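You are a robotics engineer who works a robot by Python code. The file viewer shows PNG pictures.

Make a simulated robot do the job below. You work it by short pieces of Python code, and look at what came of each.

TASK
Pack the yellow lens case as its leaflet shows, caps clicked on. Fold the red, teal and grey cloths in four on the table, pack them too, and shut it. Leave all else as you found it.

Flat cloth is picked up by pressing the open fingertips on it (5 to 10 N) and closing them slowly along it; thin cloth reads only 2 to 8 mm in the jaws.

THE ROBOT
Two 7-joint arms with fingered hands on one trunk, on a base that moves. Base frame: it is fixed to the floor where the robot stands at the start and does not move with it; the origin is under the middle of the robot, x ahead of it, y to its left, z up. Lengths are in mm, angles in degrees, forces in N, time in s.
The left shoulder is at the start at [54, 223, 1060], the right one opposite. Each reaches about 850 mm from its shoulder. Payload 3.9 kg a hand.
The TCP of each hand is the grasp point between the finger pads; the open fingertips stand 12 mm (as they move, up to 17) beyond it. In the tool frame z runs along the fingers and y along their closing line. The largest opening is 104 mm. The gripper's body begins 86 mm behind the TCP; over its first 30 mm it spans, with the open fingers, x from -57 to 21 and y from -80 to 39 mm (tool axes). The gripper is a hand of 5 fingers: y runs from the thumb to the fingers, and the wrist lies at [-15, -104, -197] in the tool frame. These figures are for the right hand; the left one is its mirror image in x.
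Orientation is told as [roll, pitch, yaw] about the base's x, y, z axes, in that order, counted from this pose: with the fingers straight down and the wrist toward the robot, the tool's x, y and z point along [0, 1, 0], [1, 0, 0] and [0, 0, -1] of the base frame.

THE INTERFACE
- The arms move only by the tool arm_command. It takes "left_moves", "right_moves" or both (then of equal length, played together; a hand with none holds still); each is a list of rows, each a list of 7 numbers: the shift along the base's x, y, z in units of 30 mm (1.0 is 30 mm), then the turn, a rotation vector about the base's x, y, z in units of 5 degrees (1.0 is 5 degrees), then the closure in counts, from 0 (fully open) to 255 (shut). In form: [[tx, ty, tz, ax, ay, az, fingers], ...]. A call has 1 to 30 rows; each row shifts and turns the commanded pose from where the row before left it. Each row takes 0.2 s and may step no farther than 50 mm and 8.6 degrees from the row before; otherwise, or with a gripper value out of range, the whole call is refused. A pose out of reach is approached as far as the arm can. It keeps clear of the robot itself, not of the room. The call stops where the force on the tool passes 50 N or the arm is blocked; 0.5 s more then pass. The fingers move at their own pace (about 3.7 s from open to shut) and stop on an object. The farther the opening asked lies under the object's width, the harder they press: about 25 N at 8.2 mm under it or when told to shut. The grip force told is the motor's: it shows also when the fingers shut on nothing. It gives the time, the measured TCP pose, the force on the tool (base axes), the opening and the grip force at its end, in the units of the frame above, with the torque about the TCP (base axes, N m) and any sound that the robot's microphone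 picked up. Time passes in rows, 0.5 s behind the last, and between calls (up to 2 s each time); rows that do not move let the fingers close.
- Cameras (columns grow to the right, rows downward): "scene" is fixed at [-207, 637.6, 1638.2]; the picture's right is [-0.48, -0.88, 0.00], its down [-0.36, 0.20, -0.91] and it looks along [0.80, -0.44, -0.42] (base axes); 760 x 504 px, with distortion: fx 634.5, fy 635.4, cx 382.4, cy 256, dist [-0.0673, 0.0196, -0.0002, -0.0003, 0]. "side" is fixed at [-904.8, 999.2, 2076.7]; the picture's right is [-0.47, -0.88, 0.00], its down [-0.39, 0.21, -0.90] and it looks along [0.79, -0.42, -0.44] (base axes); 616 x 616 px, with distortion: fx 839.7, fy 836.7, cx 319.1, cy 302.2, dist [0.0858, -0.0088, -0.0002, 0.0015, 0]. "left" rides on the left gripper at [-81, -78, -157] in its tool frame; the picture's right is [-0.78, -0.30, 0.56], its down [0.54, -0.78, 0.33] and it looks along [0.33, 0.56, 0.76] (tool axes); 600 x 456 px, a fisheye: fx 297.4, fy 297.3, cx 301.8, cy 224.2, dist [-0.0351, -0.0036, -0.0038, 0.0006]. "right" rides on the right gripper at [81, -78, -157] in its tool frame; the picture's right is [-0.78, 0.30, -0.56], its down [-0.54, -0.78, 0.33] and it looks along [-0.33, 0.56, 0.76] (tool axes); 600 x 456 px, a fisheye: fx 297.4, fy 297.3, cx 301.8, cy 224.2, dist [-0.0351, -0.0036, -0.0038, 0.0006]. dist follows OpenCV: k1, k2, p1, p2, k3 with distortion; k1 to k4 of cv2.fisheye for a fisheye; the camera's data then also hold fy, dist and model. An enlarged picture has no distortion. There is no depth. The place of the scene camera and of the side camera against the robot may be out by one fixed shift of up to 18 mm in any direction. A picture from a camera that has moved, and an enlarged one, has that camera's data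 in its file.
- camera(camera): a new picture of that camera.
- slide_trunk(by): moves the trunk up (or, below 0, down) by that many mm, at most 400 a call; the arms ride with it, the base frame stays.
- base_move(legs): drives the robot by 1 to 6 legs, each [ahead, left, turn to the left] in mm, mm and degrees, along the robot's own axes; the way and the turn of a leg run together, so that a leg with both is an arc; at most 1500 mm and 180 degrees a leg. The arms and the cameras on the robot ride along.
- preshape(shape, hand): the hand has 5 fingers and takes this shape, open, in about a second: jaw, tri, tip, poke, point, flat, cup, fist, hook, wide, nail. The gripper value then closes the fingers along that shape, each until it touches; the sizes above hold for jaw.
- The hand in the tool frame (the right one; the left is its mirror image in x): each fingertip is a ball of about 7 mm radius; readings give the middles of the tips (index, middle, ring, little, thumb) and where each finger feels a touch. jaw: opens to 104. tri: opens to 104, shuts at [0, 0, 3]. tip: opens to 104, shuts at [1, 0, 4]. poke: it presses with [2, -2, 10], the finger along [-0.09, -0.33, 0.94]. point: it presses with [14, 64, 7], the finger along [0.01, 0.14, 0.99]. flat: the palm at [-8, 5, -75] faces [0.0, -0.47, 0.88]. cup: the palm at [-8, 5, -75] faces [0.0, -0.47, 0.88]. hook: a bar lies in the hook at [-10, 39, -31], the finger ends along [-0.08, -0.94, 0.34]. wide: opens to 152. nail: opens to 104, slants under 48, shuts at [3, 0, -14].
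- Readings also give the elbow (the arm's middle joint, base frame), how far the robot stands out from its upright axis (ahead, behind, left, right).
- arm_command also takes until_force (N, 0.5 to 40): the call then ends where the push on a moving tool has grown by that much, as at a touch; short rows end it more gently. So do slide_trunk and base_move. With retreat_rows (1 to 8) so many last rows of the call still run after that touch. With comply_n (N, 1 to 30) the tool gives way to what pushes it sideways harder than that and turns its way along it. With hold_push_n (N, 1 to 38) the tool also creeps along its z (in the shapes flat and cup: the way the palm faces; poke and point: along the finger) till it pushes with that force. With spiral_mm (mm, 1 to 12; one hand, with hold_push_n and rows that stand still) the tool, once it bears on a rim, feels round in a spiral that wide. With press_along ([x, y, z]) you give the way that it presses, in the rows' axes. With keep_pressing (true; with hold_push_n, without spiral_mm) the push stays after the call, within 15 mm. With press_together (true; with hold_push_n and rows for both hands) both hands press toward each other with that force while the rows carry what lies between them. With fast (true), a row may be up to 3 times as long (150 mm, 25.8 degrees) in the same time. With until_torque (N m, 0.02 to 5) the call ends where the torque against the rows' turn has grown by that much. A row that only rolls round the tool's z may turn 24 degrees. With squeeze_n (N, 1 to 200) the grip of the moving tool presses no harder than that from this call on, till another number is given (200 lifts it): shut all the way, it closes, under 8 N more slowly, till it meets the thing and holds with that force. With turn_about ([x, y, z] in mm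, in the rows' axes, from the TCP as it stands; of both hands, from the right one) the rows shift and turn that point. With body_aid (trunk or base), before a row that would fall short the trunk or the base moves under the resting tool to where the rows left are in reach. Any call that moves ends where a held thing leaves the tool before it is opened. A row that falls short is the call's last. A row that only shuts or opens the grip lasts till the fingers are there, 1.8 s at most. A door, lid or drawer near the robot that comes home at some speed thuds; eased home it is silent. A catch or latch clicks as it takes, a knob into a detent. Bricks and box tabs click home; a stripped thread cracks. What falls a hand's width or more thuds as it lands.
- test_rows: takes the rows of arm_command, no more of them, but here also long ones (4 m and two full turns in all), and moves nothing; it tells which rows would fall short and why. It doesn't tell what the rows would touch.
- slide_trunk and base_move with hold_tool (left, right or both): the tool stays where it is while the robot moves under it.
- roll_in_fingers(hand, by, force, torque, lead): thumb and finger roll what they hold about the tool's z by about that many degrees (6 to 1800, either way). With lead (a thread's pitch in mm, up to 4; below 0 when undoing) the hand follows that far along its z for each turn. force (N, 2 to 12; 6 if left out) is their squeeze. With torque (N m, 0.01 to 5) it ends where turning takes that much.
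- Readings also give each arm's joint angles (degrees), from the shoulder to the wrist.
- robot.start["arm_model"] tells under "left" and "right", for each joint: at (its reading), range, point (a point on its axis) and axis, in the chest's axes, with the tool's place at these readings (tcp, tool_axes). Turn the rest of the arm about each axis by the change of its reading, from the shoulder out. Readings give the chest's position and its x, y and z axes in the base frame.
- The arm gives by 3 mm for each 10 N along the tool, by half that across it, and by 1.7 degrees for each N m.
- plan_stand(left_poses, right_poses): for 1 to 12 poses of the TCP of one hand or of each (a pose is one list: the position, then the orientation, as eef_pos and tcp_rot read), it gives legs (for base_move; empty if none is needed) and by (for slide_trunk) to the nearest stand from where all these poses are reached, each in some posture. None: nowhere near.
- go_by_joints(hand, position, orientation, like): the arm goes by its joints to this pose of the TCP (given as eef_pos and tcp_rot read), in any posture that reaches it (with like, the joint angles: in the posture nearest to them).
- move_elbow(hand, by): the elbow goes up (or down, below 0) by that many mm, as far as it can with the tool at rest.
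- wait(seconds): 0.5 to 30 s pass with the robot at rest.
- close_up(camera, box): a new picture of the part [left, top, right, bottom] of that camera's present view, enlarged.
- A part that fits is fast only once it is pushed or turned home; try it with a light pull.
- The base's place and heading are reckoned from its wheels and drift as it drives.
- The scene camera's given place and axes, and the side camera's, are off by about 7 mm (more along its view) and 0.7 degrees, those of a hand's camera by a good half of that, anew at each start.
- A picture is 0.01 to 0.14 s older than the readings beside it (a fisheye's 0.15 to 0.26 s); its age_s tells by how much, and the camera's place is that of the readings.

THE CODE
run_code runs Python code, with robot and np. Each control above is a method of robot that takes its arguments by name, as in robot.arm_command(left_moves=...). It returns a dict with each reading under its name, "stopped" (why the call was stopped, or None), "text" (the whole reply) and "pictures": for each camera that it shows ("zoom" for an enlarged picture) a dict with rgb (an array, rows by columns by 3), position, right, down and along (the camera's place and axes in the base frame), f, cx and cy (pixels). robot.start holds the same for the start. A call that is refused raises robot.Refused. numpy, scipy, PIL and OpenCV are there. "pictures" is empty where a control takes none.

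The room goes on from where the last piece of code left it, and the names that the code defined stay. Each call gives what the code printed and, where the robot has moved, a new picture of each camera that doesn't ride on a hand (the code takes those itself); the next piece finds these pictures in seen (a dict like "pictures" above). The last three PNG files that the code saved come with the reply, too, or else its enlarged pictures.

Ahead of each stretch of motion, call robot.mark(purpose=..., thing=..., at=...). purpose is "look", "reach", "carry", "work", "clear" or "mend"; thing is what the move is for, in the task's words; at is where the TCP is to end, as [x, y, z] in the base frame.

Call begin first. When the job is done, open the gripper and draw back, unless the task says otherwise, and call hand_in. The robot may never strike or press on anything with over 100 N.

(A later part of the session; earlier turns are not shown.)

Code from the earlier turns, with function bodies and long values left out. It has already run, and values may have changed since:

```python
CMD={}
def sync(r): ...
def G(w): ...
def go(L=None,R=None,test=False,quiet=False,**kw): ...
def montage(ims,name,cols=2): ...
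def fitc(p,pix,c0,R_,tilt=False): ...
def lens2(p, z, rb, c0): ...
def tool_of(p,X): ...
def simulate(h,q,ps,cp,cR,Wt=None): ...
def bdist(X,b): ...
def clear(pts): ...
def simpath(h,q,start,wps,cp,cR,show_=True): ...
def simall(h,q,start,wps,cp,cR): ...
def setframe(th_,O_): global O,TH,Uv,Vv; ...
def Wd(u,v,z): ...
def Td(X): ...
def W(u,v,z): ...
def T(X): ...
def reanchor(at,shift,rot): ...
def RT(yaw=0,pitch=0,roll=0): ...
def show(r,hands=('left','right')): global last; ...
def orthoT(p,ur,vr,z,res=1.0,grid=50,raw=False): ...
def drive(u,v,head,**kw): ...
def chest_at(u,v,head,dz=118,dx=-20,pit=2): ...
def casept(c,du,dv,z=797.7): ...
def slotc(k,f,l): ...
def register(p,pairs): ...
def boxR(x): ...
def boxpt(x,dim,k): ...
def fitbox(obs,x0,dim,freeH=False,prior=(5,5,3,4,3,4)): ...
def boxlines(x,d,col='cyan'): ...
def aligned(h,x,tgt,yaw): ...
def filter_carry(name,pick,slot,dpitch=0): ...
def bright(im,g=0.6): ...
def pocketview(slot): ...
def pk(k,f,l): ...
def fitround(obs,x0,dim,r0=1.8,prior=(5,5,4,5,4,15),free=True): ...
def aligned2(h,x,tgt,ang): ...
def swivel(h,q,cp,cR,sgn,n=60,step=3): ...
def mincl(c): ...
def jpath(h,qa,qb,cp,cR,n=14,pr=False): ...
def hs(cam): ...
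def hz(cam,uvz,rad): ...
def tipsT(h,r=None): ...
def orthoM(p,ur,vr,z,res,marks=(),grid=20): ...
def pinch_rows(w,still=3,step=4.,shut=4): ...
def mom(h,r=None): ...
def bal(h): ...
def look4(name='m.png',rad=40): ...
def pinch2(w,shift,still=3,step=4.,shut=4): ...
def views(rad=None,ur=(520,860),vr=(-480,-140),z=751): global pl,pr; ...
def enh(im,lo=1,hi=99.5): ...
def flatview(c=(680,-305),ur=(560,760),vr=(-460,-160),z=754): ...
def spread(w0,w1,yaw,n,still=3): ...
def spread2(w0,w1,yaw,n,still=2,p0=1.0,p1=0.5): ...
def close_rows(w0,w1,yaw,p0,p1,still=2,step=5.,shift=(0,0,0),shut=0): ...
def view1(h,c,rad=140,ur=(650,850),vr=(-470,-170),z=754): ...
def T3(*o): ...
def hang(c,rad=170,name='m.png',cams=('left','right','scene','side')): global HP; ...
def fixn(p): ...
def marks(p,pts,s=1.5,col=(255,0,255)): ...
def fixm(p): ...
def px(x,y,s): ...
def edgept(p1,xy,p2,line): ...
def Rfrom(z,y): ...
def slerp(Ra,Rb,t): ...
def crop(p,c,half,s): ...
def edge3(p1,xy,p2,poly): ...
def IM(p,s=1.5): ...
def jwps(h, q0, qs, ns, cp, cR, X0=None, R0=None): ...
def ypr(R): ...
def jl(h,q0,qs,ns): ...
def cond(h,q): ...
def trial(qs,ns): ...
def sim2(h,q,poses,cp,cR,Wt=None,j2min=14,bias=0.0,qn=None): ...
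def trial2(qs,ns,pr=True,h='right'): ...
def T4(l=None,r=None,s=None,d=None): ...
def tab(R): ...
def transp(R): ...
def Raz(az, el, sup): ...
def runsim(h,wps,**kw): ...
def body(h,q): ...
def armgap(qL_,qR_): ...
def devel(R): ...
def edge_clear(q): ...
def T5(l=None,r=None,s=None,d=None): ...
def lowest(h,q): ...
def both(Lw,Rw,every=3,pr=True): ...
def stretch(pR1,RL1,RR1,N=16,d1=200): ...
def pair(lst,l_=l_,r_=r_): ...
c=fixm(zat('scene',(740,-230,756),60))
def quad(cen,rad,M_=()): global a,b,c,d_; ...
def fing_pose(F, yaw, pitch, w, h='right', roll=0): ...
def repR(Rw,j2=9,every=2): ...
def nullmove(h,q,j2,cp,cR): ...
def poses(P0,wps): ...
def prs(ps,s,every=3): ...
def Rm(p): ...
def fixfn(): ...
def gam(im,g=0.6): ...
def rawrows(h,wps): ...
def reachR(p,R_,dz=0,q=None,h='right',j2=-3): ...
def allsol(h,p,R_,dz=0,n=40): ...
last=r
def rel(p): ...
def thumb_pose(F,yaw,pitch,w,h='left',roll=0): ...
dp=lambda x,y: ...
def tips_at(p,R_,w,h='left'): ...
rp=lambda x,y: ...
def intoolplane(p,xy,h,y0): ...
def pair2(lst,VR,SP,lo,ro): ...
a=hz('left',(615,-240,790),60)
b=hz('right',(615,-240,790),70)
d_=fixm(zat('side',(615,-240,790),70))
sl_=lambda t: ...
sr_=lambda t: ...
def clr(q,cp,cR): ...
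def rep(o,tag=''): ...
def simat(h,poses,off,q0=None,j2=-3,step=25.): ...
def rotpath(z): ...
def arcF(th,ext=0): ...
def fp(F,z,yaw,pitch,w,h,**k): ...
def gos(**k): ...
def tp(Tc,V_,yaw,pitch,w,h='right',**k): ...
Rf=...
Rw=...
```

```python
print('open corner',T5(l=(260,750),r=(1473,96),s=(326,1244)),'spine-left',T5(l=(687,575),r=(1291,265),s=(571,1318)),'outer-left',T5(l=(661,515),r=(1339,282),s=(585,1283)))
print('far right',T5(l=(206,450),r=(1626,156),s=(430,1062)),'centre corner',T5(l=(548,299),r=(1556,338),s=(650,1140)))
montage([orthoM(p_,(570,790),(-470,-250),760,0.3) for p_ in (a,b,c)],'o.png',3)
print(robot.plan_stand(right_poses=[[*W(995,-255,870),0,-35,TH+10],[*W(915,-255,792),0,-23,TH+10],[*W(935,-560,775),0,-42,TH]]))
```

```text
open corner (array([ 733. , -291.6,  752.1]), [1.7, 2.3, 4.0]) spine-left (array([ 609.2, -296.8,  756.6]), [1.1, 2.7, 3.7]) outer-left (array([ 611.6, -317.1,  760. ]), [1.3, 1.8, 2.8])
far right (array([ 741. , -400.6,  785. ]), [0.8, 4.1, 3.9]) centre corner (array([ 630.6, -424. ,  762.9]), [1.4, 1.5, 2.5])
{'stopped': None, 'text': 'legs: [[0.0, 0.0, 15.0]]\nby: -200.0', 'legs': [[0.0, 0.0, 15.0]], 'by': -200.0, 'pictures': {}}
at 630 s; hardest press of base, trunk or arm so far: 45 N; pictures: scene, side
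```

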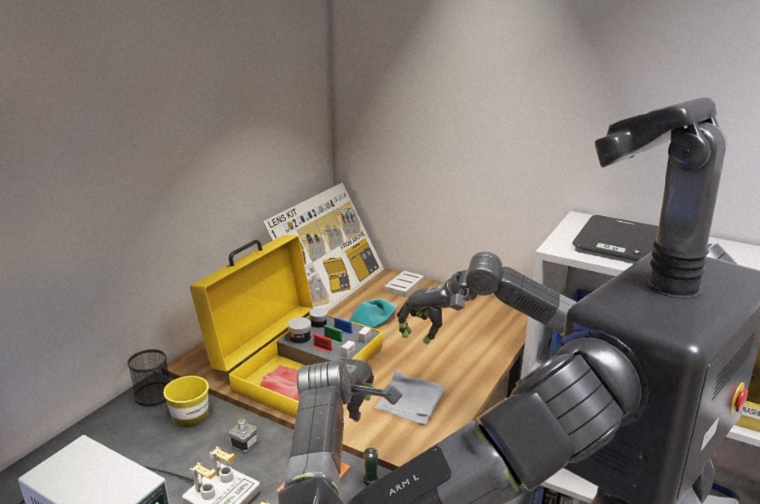

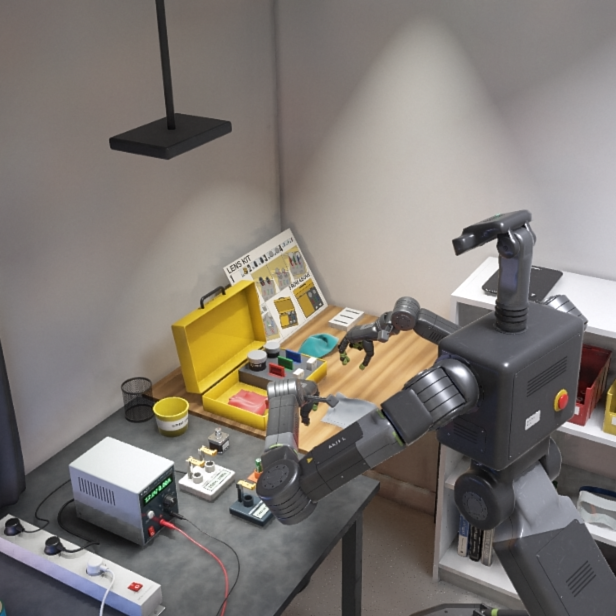

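```python
montage([orthoM(p_,(570,790),(-470,-250),760,0.33) for p_ in (a,b,c,d_)],'o.png')
VG=-372; yg=4
Rw=[fp((660,VG-12),815,yg,4,38,'right',n=5),fp((648,VG),772,yg,8,38,'right',n=4)]
Rd=[fp((541,VG-6),772,yg,8,38,'right',n=9),fp((540,VG-6),772,yg,-50,38,'right',n=8)]
_=repR(Rw+Rd,j2=-3,every=3)
t=go(R=Rw+Rd,test=True)
```

```text
2 [ 661 -398  844] q [ 33  23 -33 102  27 -77  17] elb [ 288 -523  928] shelf 52 err 0.00 gap 184
5 [ 631 -380  810] q [ 31  22 -35 102  25 -82  20] elb [ 281 -513  919] shelf 62 err 0.00 gap 165
8 [ 623 -371  780] q [ 29  21 -37  99  24 -81  20] elb [ 277 -505  912] shelf 70 err 0.00 gap 149
11 [ 587 -373  780] q [ 25  24 -36 107  23 -82  22] elb [ 248 -516  907] shelf 59 err 0.00 gap 172
14 [ 551 -375  780] q [ 20  28 -35 114  23 -83  24] elb [ 217 -528  904] shelf 47 err 0.00 gap 198
17 [ 516 -377  780] q [ 14  32 -34 121  22 -83  26] elb [ 186 -538  906] shelf 37 err 0.00 gap 226
20 [ 517 -377  770] q [ -3  36 -31 125   4 -53  30] elb [ 100 -536  907] shelf 39 err 0.00 gap 249
23 [ 519 -377  761] q [-20  26 -20 117 -18 -17  35] elb [  28 -473  898] shelf 102 err 0.00 gap 261
25 [ 520 -377  755] q [-25  13 -10 106 -26  11  32] elb [  12 -395  885] shelf 180 err 0.00 gap 265
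26 rows: every row is in reach
right fingertips at the last pose, as now bent (base frame): [[655.0, -39.0, 768.0], [666.0, -54.0, 768.0], [623.0, -104.0, 783.0], [624.0, -117.0, 787.0], [635.0, -65.0, 732.0]]
at 630 s; hardest press of base, trunk or arm so far: 45 N; pictures: scene, side, o.png
```

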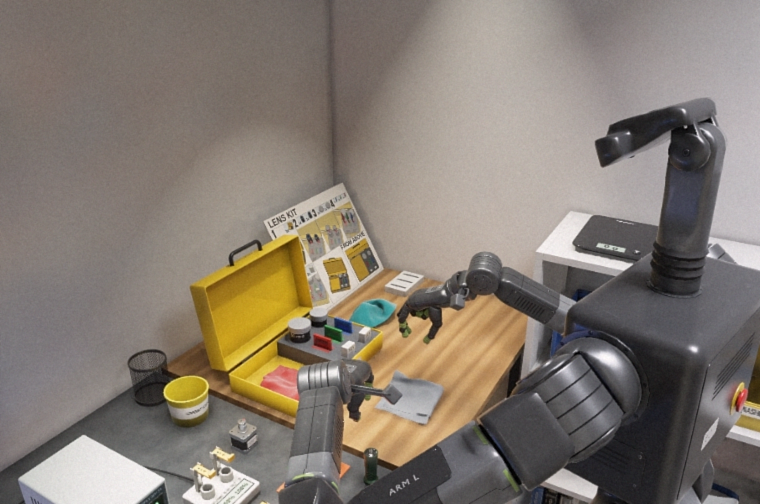

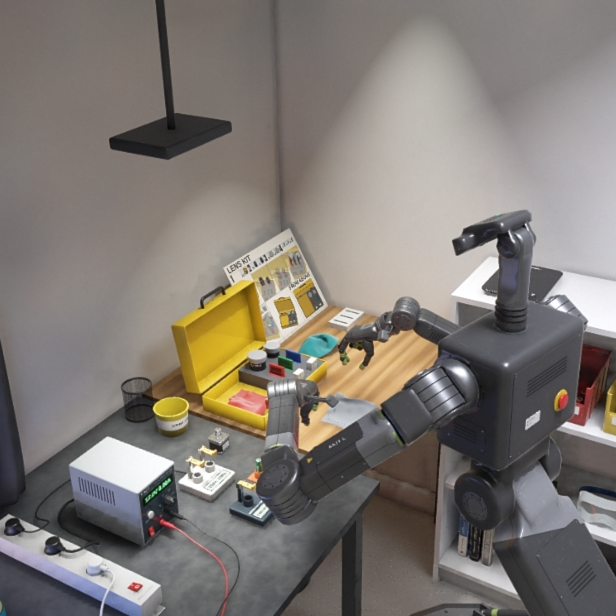

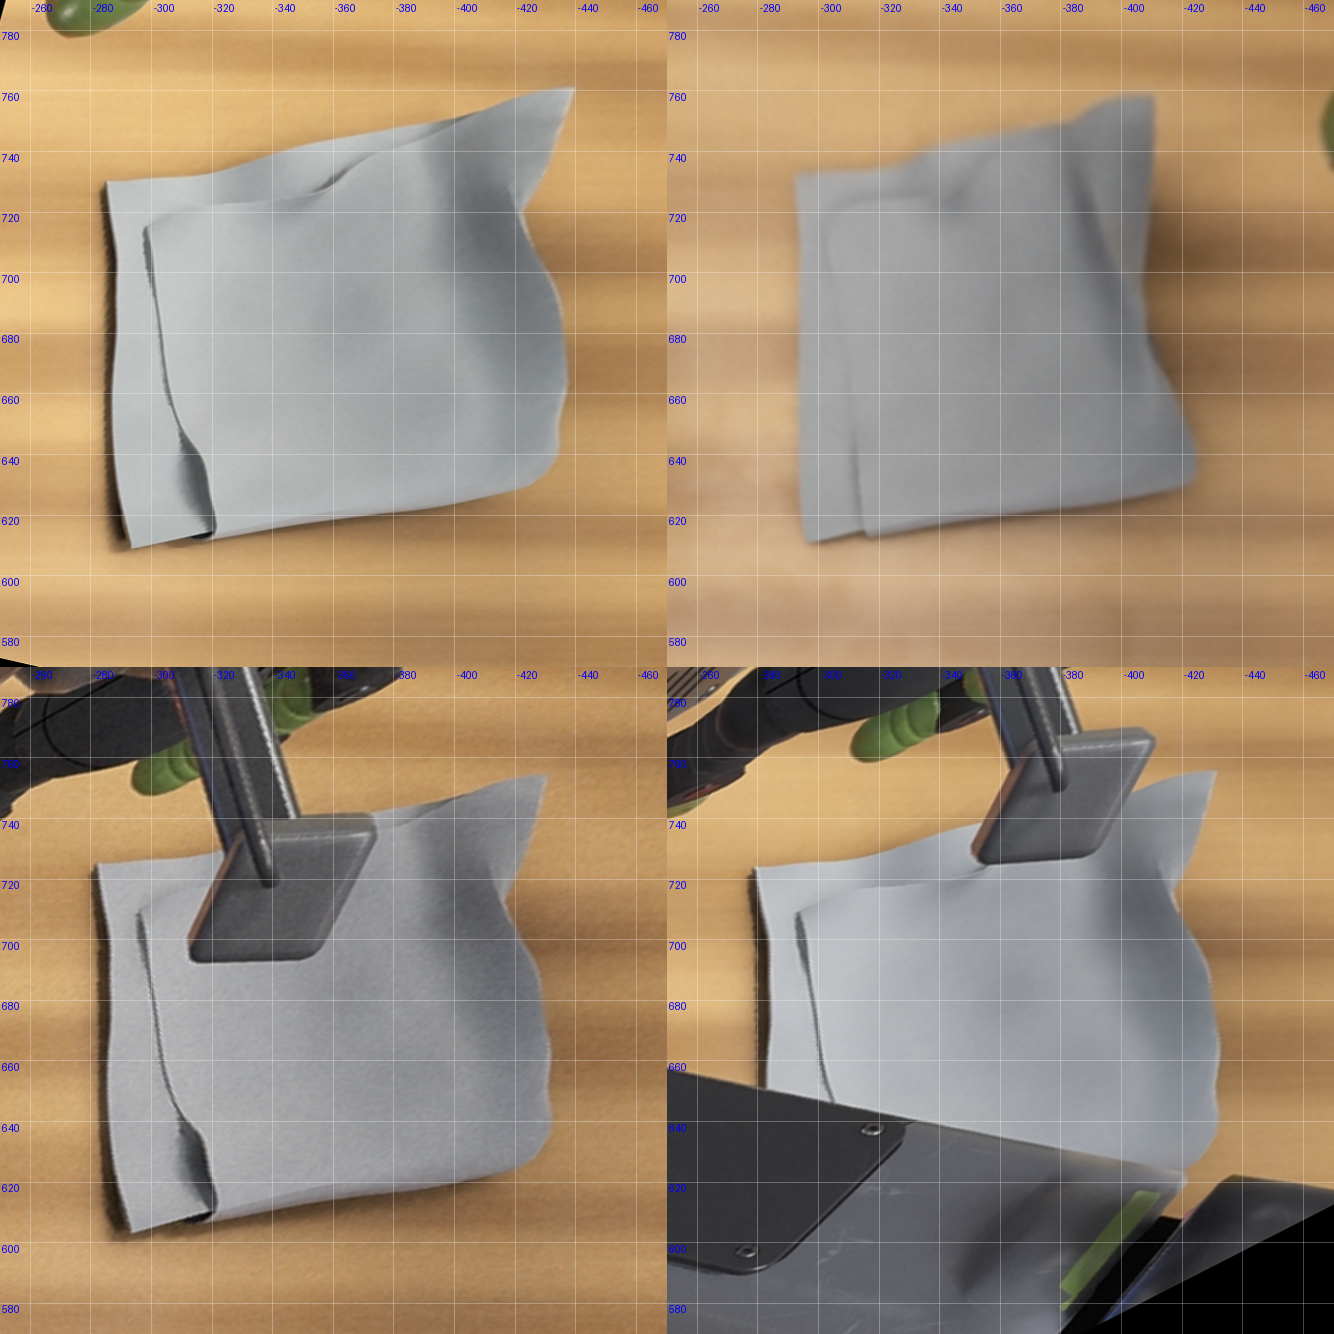

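```python
VG=-366; yg=2
Rw=[fp((664,VG-10),815,yg,4,38,'right',n=5),fp((655,VG),770,yg,8,38,'right',n=4)]
robot.mark(purpose='reach',thing='grey cloth',at=[float(x) for x in W(*Rw[-1]['p'])])
r=gos(R=Rw)
Rd=[dict(n=6),fp((542,VG-4),770,yg,8,38,'right',n=10)]
robot.mark(purpose='carry',thing='grey cloth',at=[float(x) for x in W(*Rd[-1]['p'])])
r=gos(R=Rd,hold_push_n=4,press_along=[0,0,-1]); sync(r)
print(tipsT('right')[[0,1,4]])
quad((560,-365,758),100)
```

```text
t 632.4 stopped: 
R UVz [ 629.9 -365.3  774.9] ypr [ 2.   8.  -0.3] F [-0.   0.4  0.8] w 36.4 gf 0.0 elb [ 284. -499.  913.] q [ 30.  20. -38.  98.  22. -80.  23.]
  > hardest press of base, trunk or arm so far: 45 N
  > stops so far: 1
t 636.1 stopped: 
R UVz [ 516.6 -368.8  767.3] ypr [ 2.   7.6 -0.3] F [0.8 0.4 3.8] w 37.8 gf 0.1 elb [ 185. -531.  902.] q [ 14.  30. -36. 120.  19. -82.  28.]
  > hardest press of base, trunk or arm so far: 45 N
  > stops so far: 1
[[ 541.  -359.1  760.2]
 [ 542.6 -376.7  760.7]
 [ 489.7 -369.4  767. ]]
at 636 s; hardest press of base, trunk or arm so far: 45 N; pictures: scene, side, m.png
```

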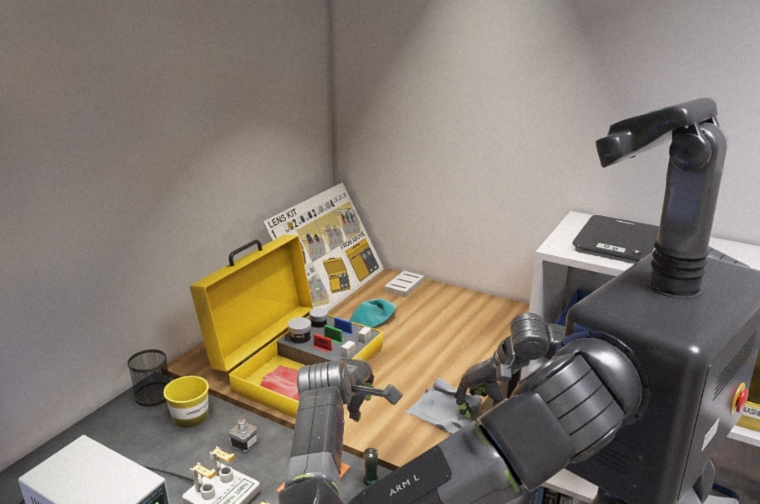

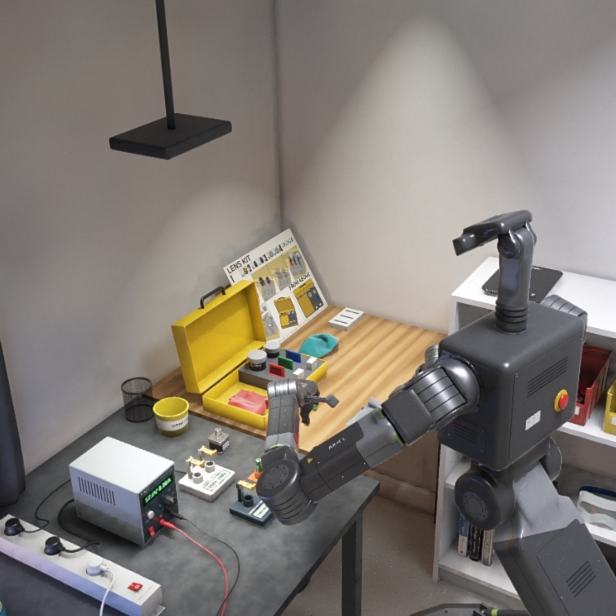

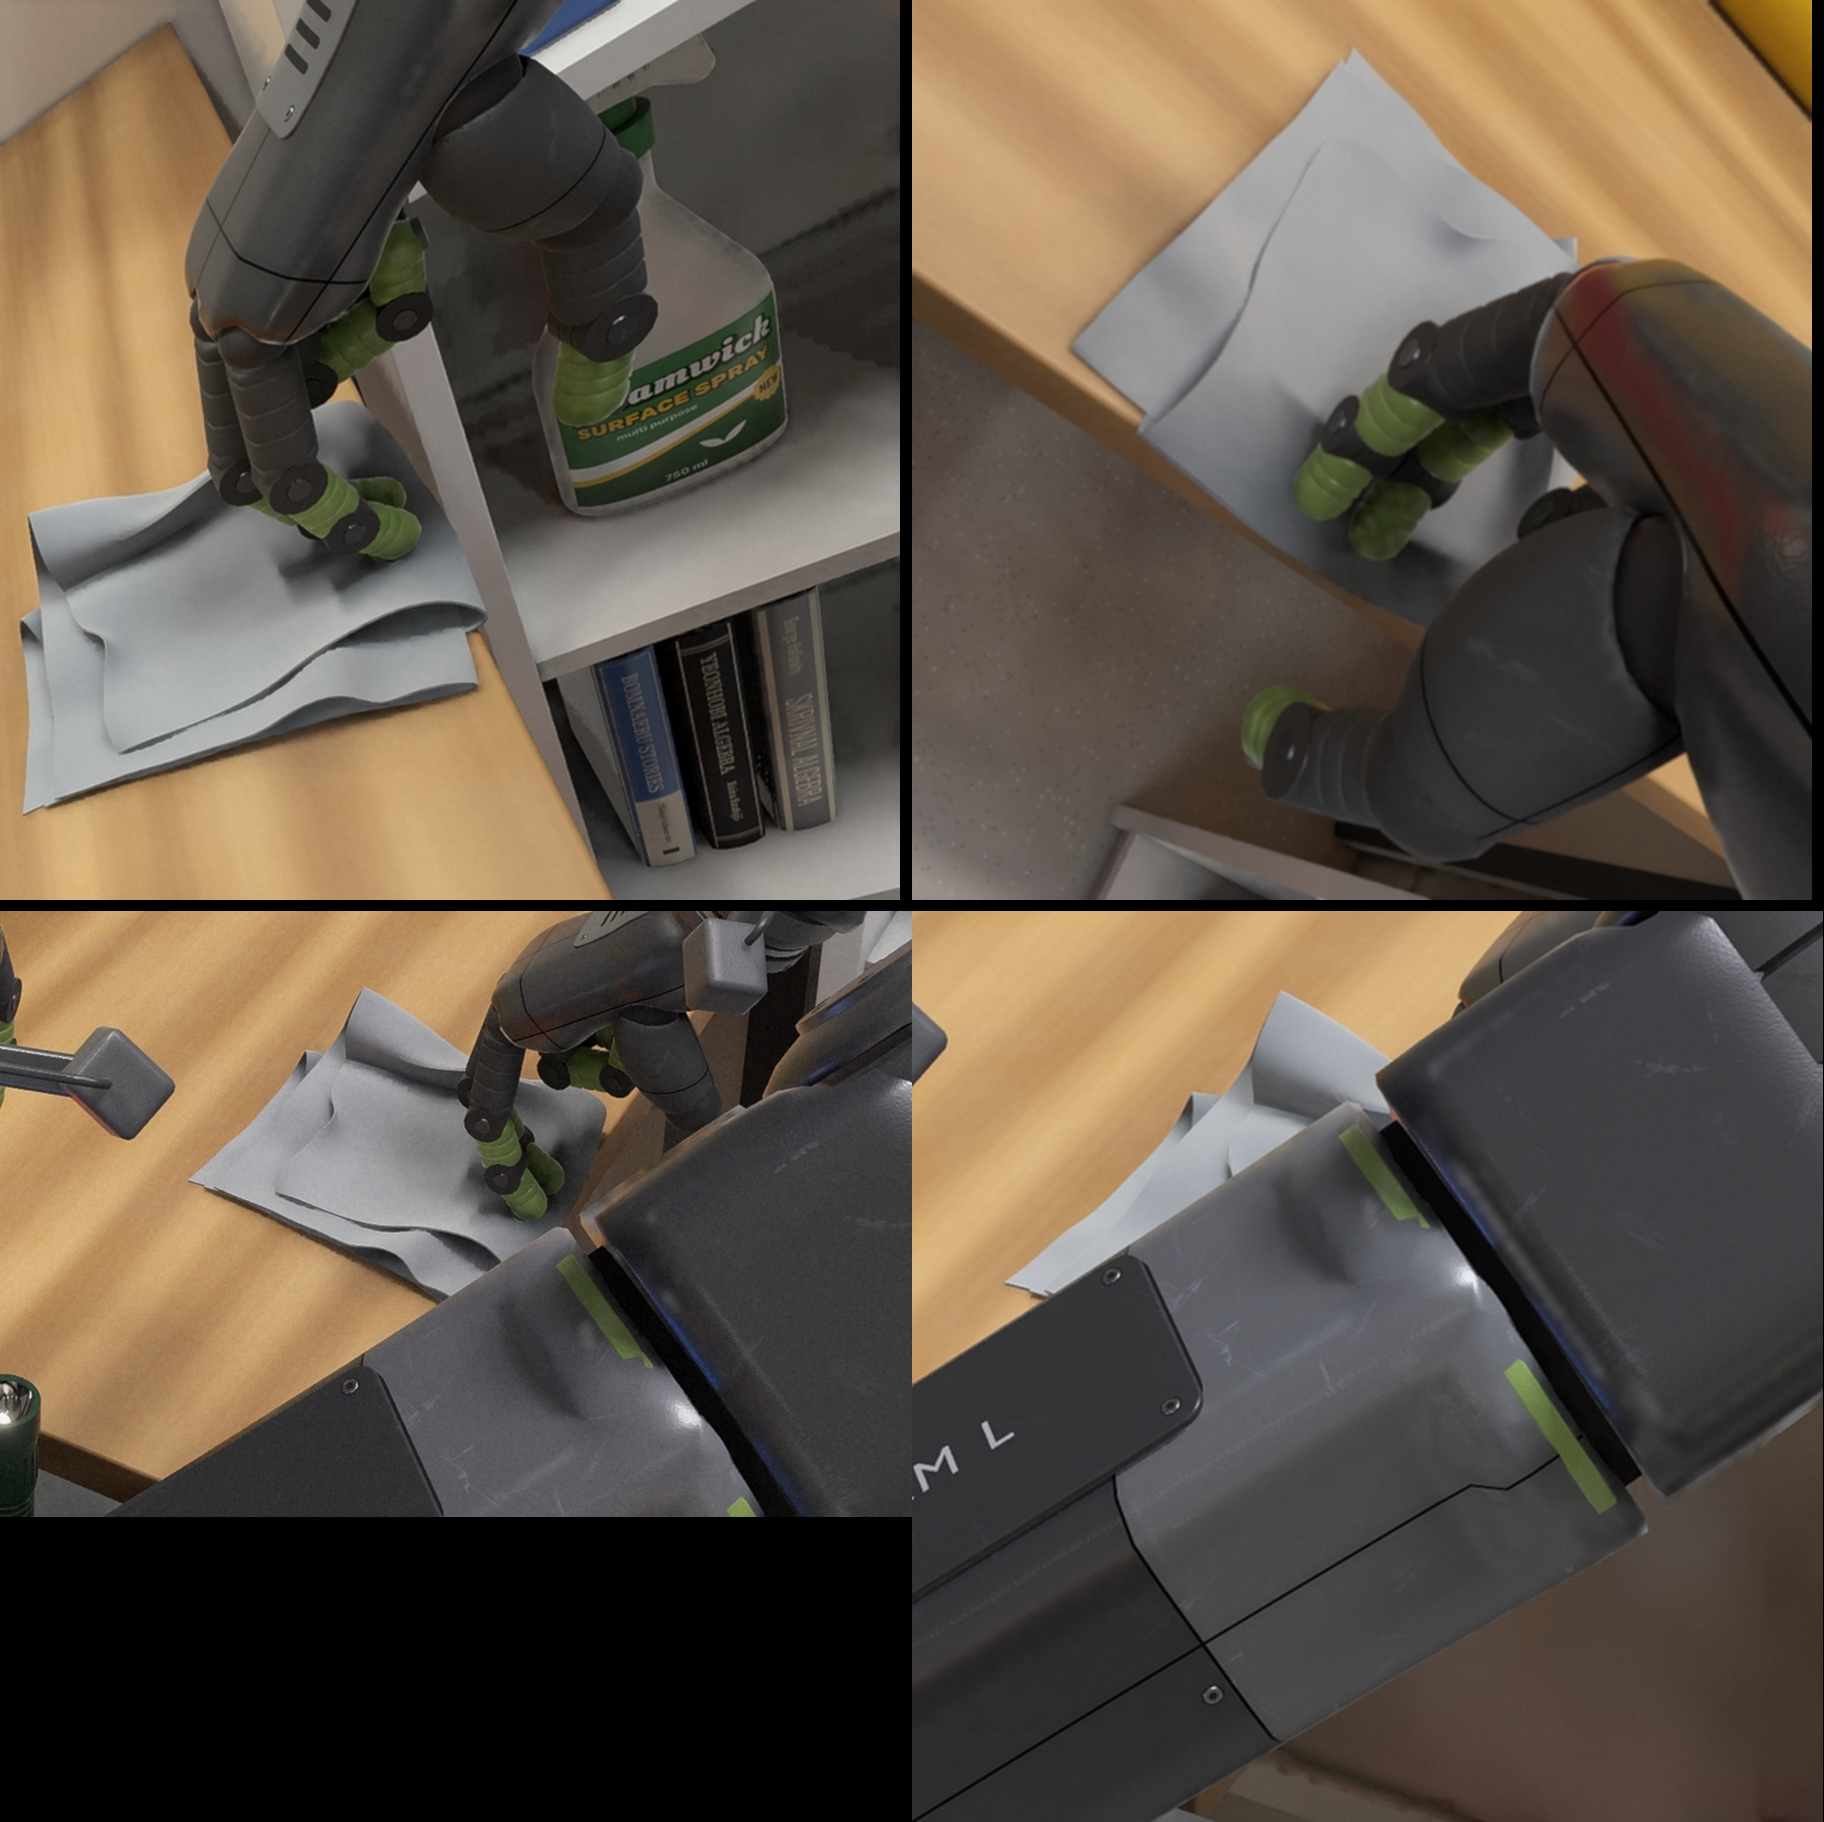

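```python
VG=-367
Rw=[fp((550,VG),774,yg,3,48,'right',n=2),fp((573,VG),772,yg,-10,58,'right',n=3),fp((574,VG),764,yg,-12,58,'right',n=2)]
robot.mark(purpose='carry',thing='grey cloth',at=[float(x) for x in W(520,VG,750)])
r=go(R=Rw)
if r['stopped']: print('STOP')
else:
    r=gos(R=[dict(n=4),fp((541,VG),764,yg,-48,58,'right',n=9)],hold_push_n=4,press_along=[0,0,-1]); sync(r)
print(tipsT('right')[[0,1,4]])
quad((550,-365,755),90)
```

```text
t 638.5 stopped: 
R UVz [ 538.  -365.9  758.9] ypr [  2.  -11.3   0.2] F [-0.1  0.3  0.8] w 57.0 gf 0.0 elb [ 129. -525.  897.] q [  3.  32. -35. 120.   3. -57.  32.]
  > hardest press of base, trunk or arm so far: 45 N
  > stops so far: 1
t 641.6 stopped: 
R UVz [ 512.8 -365.2  737.9] ypr [  1.9 -47.5   0.1] F [0.2 0.3 0.9] w 57.0 gf 0.1 elb [  10. -366.  886.] q [-26.   8.  -8. 106. -35.  10.  37.]
  > hardest press of base, trunk or arm so far: 45 N
  > stops so far: 1
[[ 539.7 -354.9  762.6]
 [ 540.  -373.1  762.1]
 [ 489.9 -366.3  708.7]]
at 642 s; hardest press of base, trunk or arm so far: 45 N; pictures: scene, side, m.png
```

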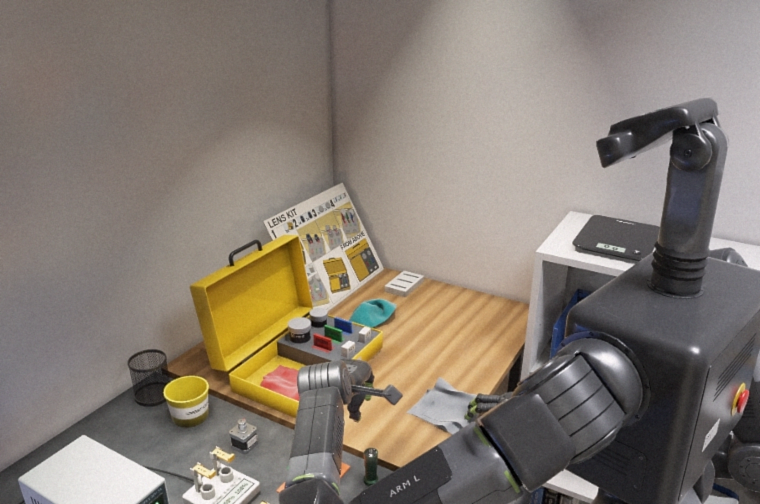

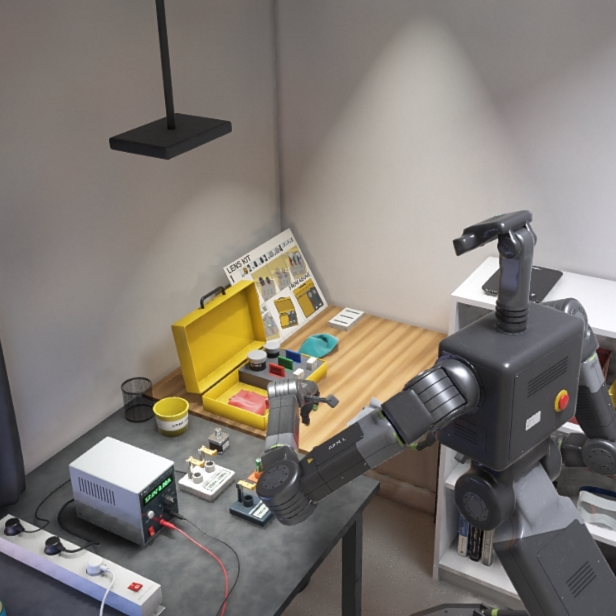

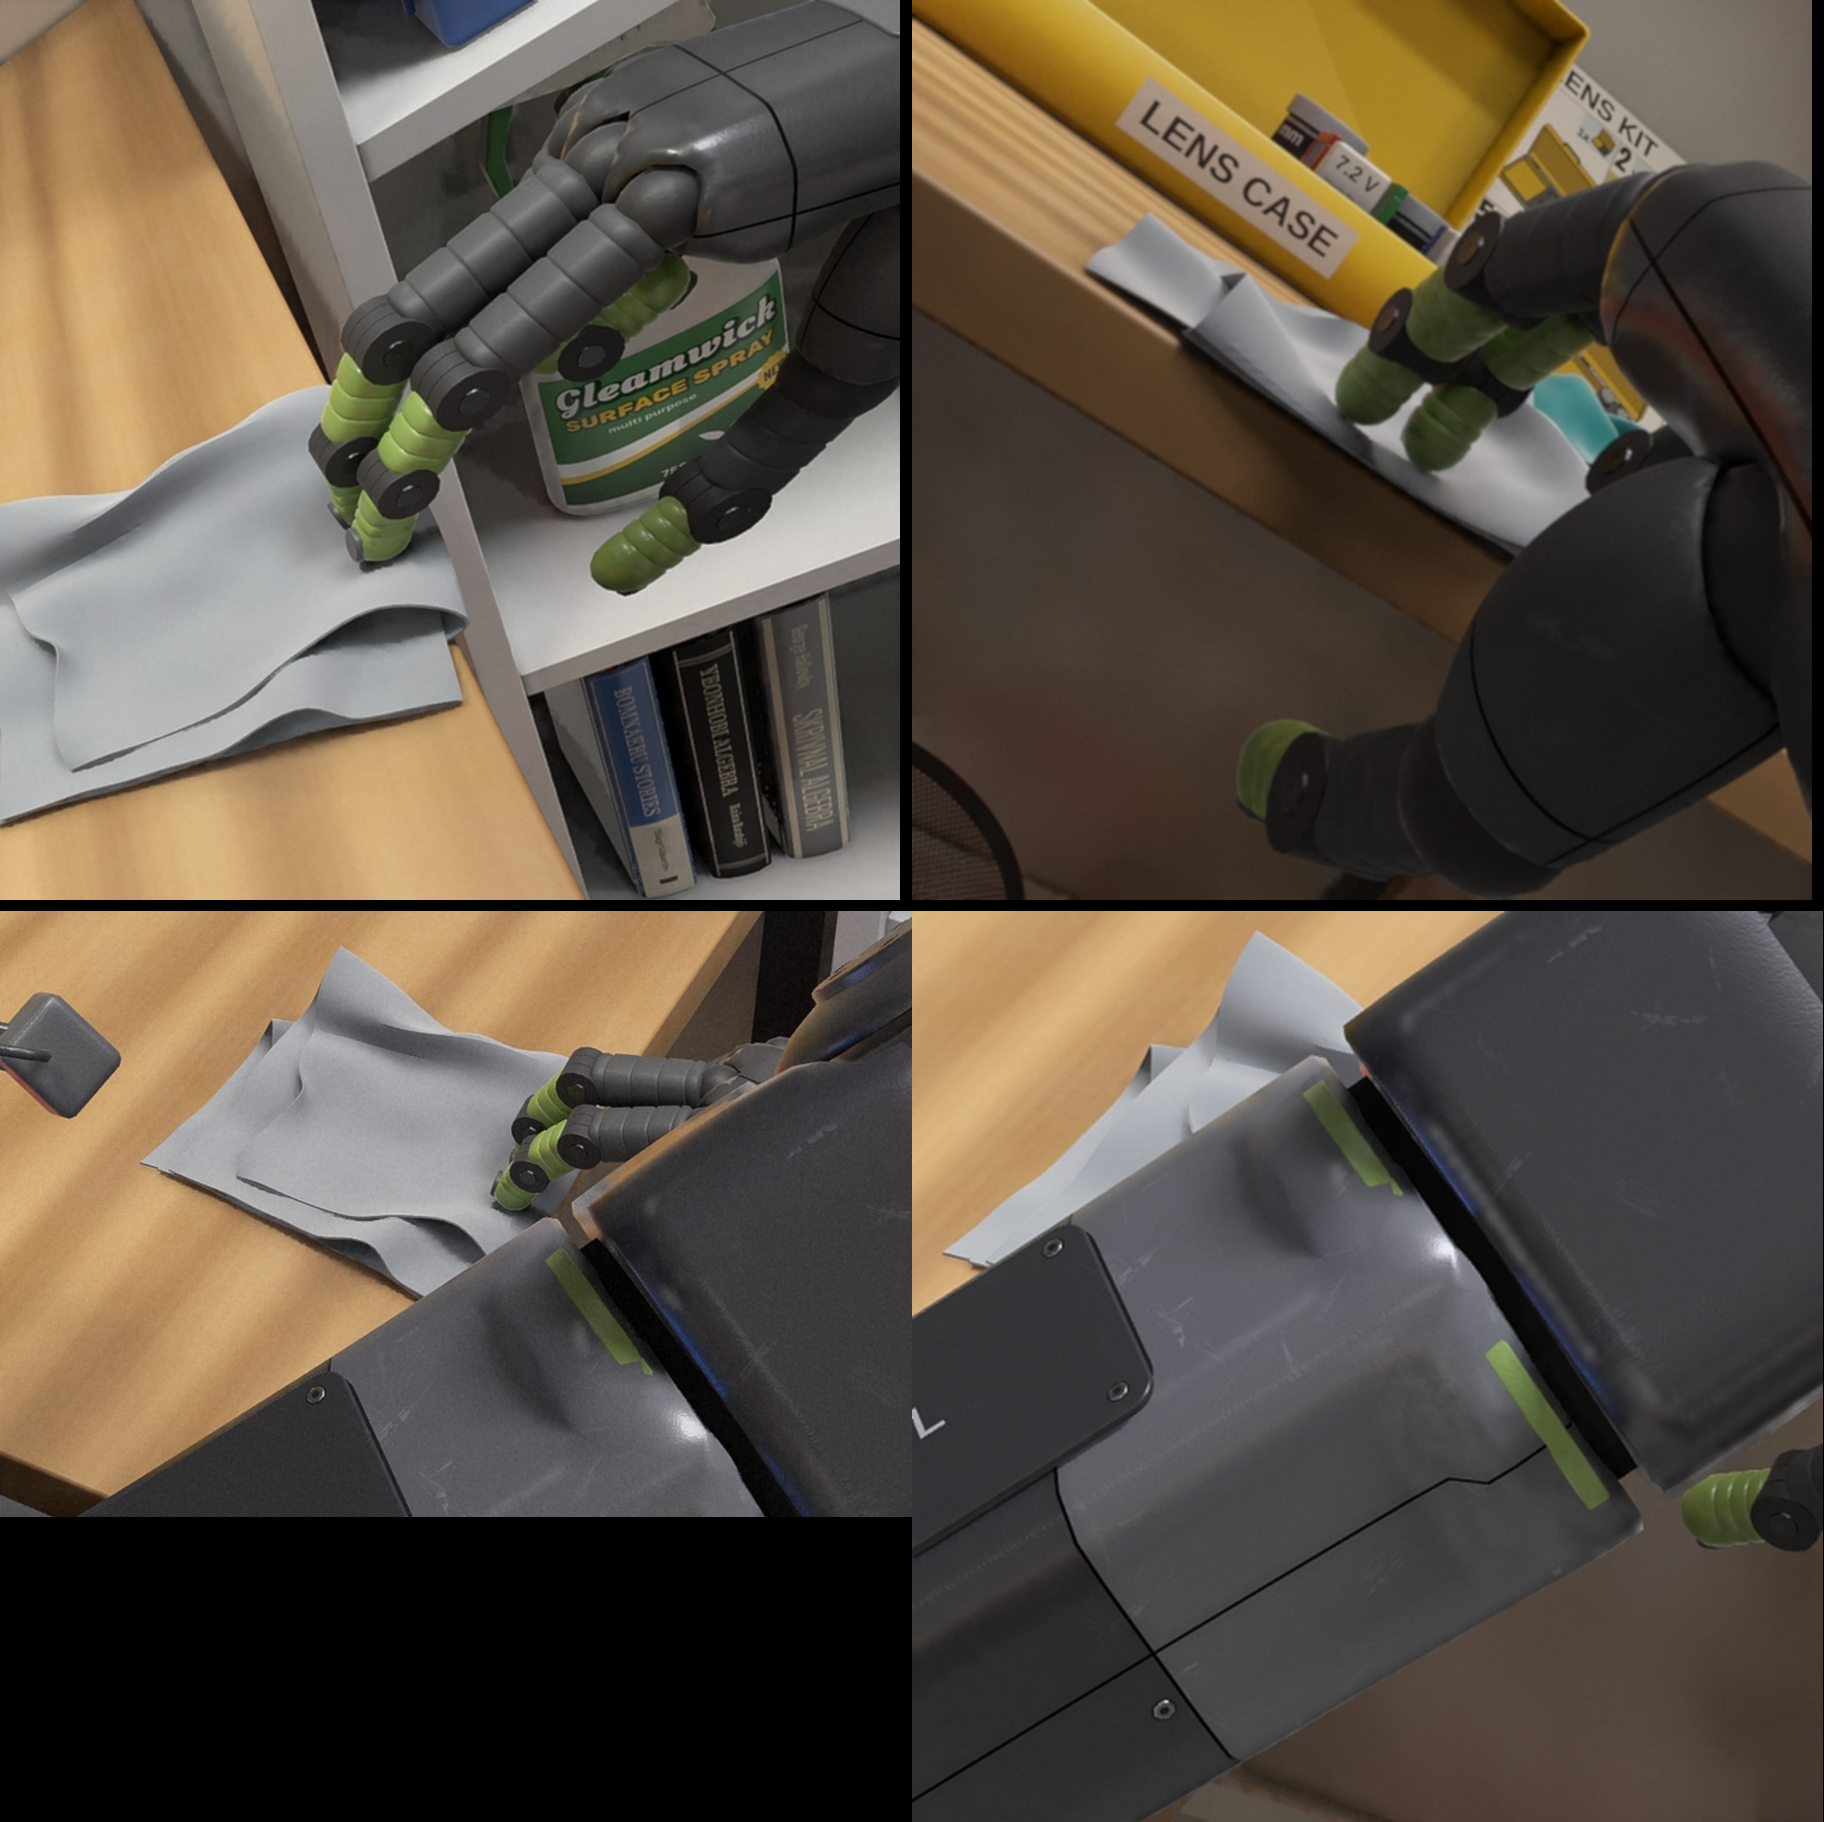

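```python
print(last['text'][:700])
print(T(CMD['right']['p']))
print('outer-left',T5(l=(466,622),r=(1185,330)),'spine-left',T5(l=(462,703),r=(1086,267)))
polyL=[px(x,y,1.5) for x,y in [(467,622),(458,585),(446,545),(430,510),(412,478)]]
for q_ in [(1260,397),(1330,440),(1400,483),(1460,520)]:
    print(q_,edge3(b,px(q_[0]-912,q_[1],1.5),a,polyL))
```

```text
time: 641.6
left_eef_pos: [644.9, 228.1, 888.1]
left_tcp_rot: [0.3, -17.6, -40.4]
left_ft_force: [1.0, 0.9, 0.0]
left_moment: [-0.04, 0.14, -0.1]
left_grip_width: 32.9
left_grip_force: 0.0
left_shape: tri
left_fingertips: [[-8.7, 23.8, 4.2], [8.5, 22.9, 3.2], [25.0, -5.9, -55.0], [36.2, -8.2, -62.1], [-1.1, -24.1, 3.2]]
left_joint angles: [40.1, 51.7, -48.5, 110.0, 75.4, -43.6, -17.6]
left_elbow: [260.0, 468.0, 1020.0]
right_eef_pos: [632.9, -50.6, 737.9]
right_tcp_rot: [0.1, -47.5, 33.8]
right_ft_force: [0.0, 0.3, 0.9]
right_moment: [-0.12, 0.12, -0.05]
right_grip_width: 57.0
right_grip_force: 0.1
right_shape: tri
right_fingertips: [[9.4, 36.6, 3.4], [-8.8, 36.1, 3.5], [-25.1, -7.4, -54.9],
[ 512.8 -365.2  737.9]
outer-left (array([ 532.2, -318.4,  755.7]), [0.2, 0.2]) spine-left (array([ 539.8, -297.1,  753. ]), [1.2, 1.2])
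(1260, 397) (array([ 530. , -336.4,  753.3]), 0.0)
(1330, 440) (array([ 528.4, -352. ,  754.2]), 0.0)
(1400, 483) (array([ 528.2, -368.4,  754.8]), 0.0)
(1460, 520) (array([ 528.3, -383.1,  754.9]), 0.4)
at 642 s; hardest press of base, trunk or arm so far: 45 N; pictures: none, as the robot has not moved
```

```python
robot.mark(purpose='mend',thing='grey cloth',at=[float(x) for x in W(513,VG,736)])
r=gos(R=[fp((548,VG),773,yg,-48,58,'right',n=2),fp((570,VG),772,yg,-48,58,'right',n=2),fp((572,VG),763,yg,-48,58,'right',n=2)])
r=gos(R=[dict(n=5),dict(d=(-31,0,0),n=6)],hold_push_n=4.5,press_along=[0,0,-1]); sync(r)
print(tipsT('right')[[0,1,4]])
quad((550,-365,755),90)
```

```text
t 643.2 stopped: 
R UVz [ 545.1 -365.4  738.7] ypr [  1.7 -47.9   0.3] F [0.2 0.2 0.9] w 57.0 gf 0.0 elb [  38. -373.  874.] q [-21.   8. -10. 102. -35.   8.  37.]
  > hardest press of base, trunk or arm so far: 45 N
  > stops so far: 1
t 646.0 stopped: 
R UVz [ 514.  -365.1  733.3] ypr [  1.8 -48.2   0.2] F [0.8 0.8 4.7] w 58.1 gf 0.0 elb [  13. -361.  884.] q [-26.   7.  -8. 104. -34.  12.  36.]
  > hardest press of base, trunk or arm so far: 45 N
  > stops so far: 1
[[ 540.6 -354.8  758.3]
 [ 541.  -373.   757.9]
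 [ 491.6 -366.1  703.8]]
at 646 s; hardest press of base, trunk or arm so far: 45 N; pictures: scene, side, m.png
```

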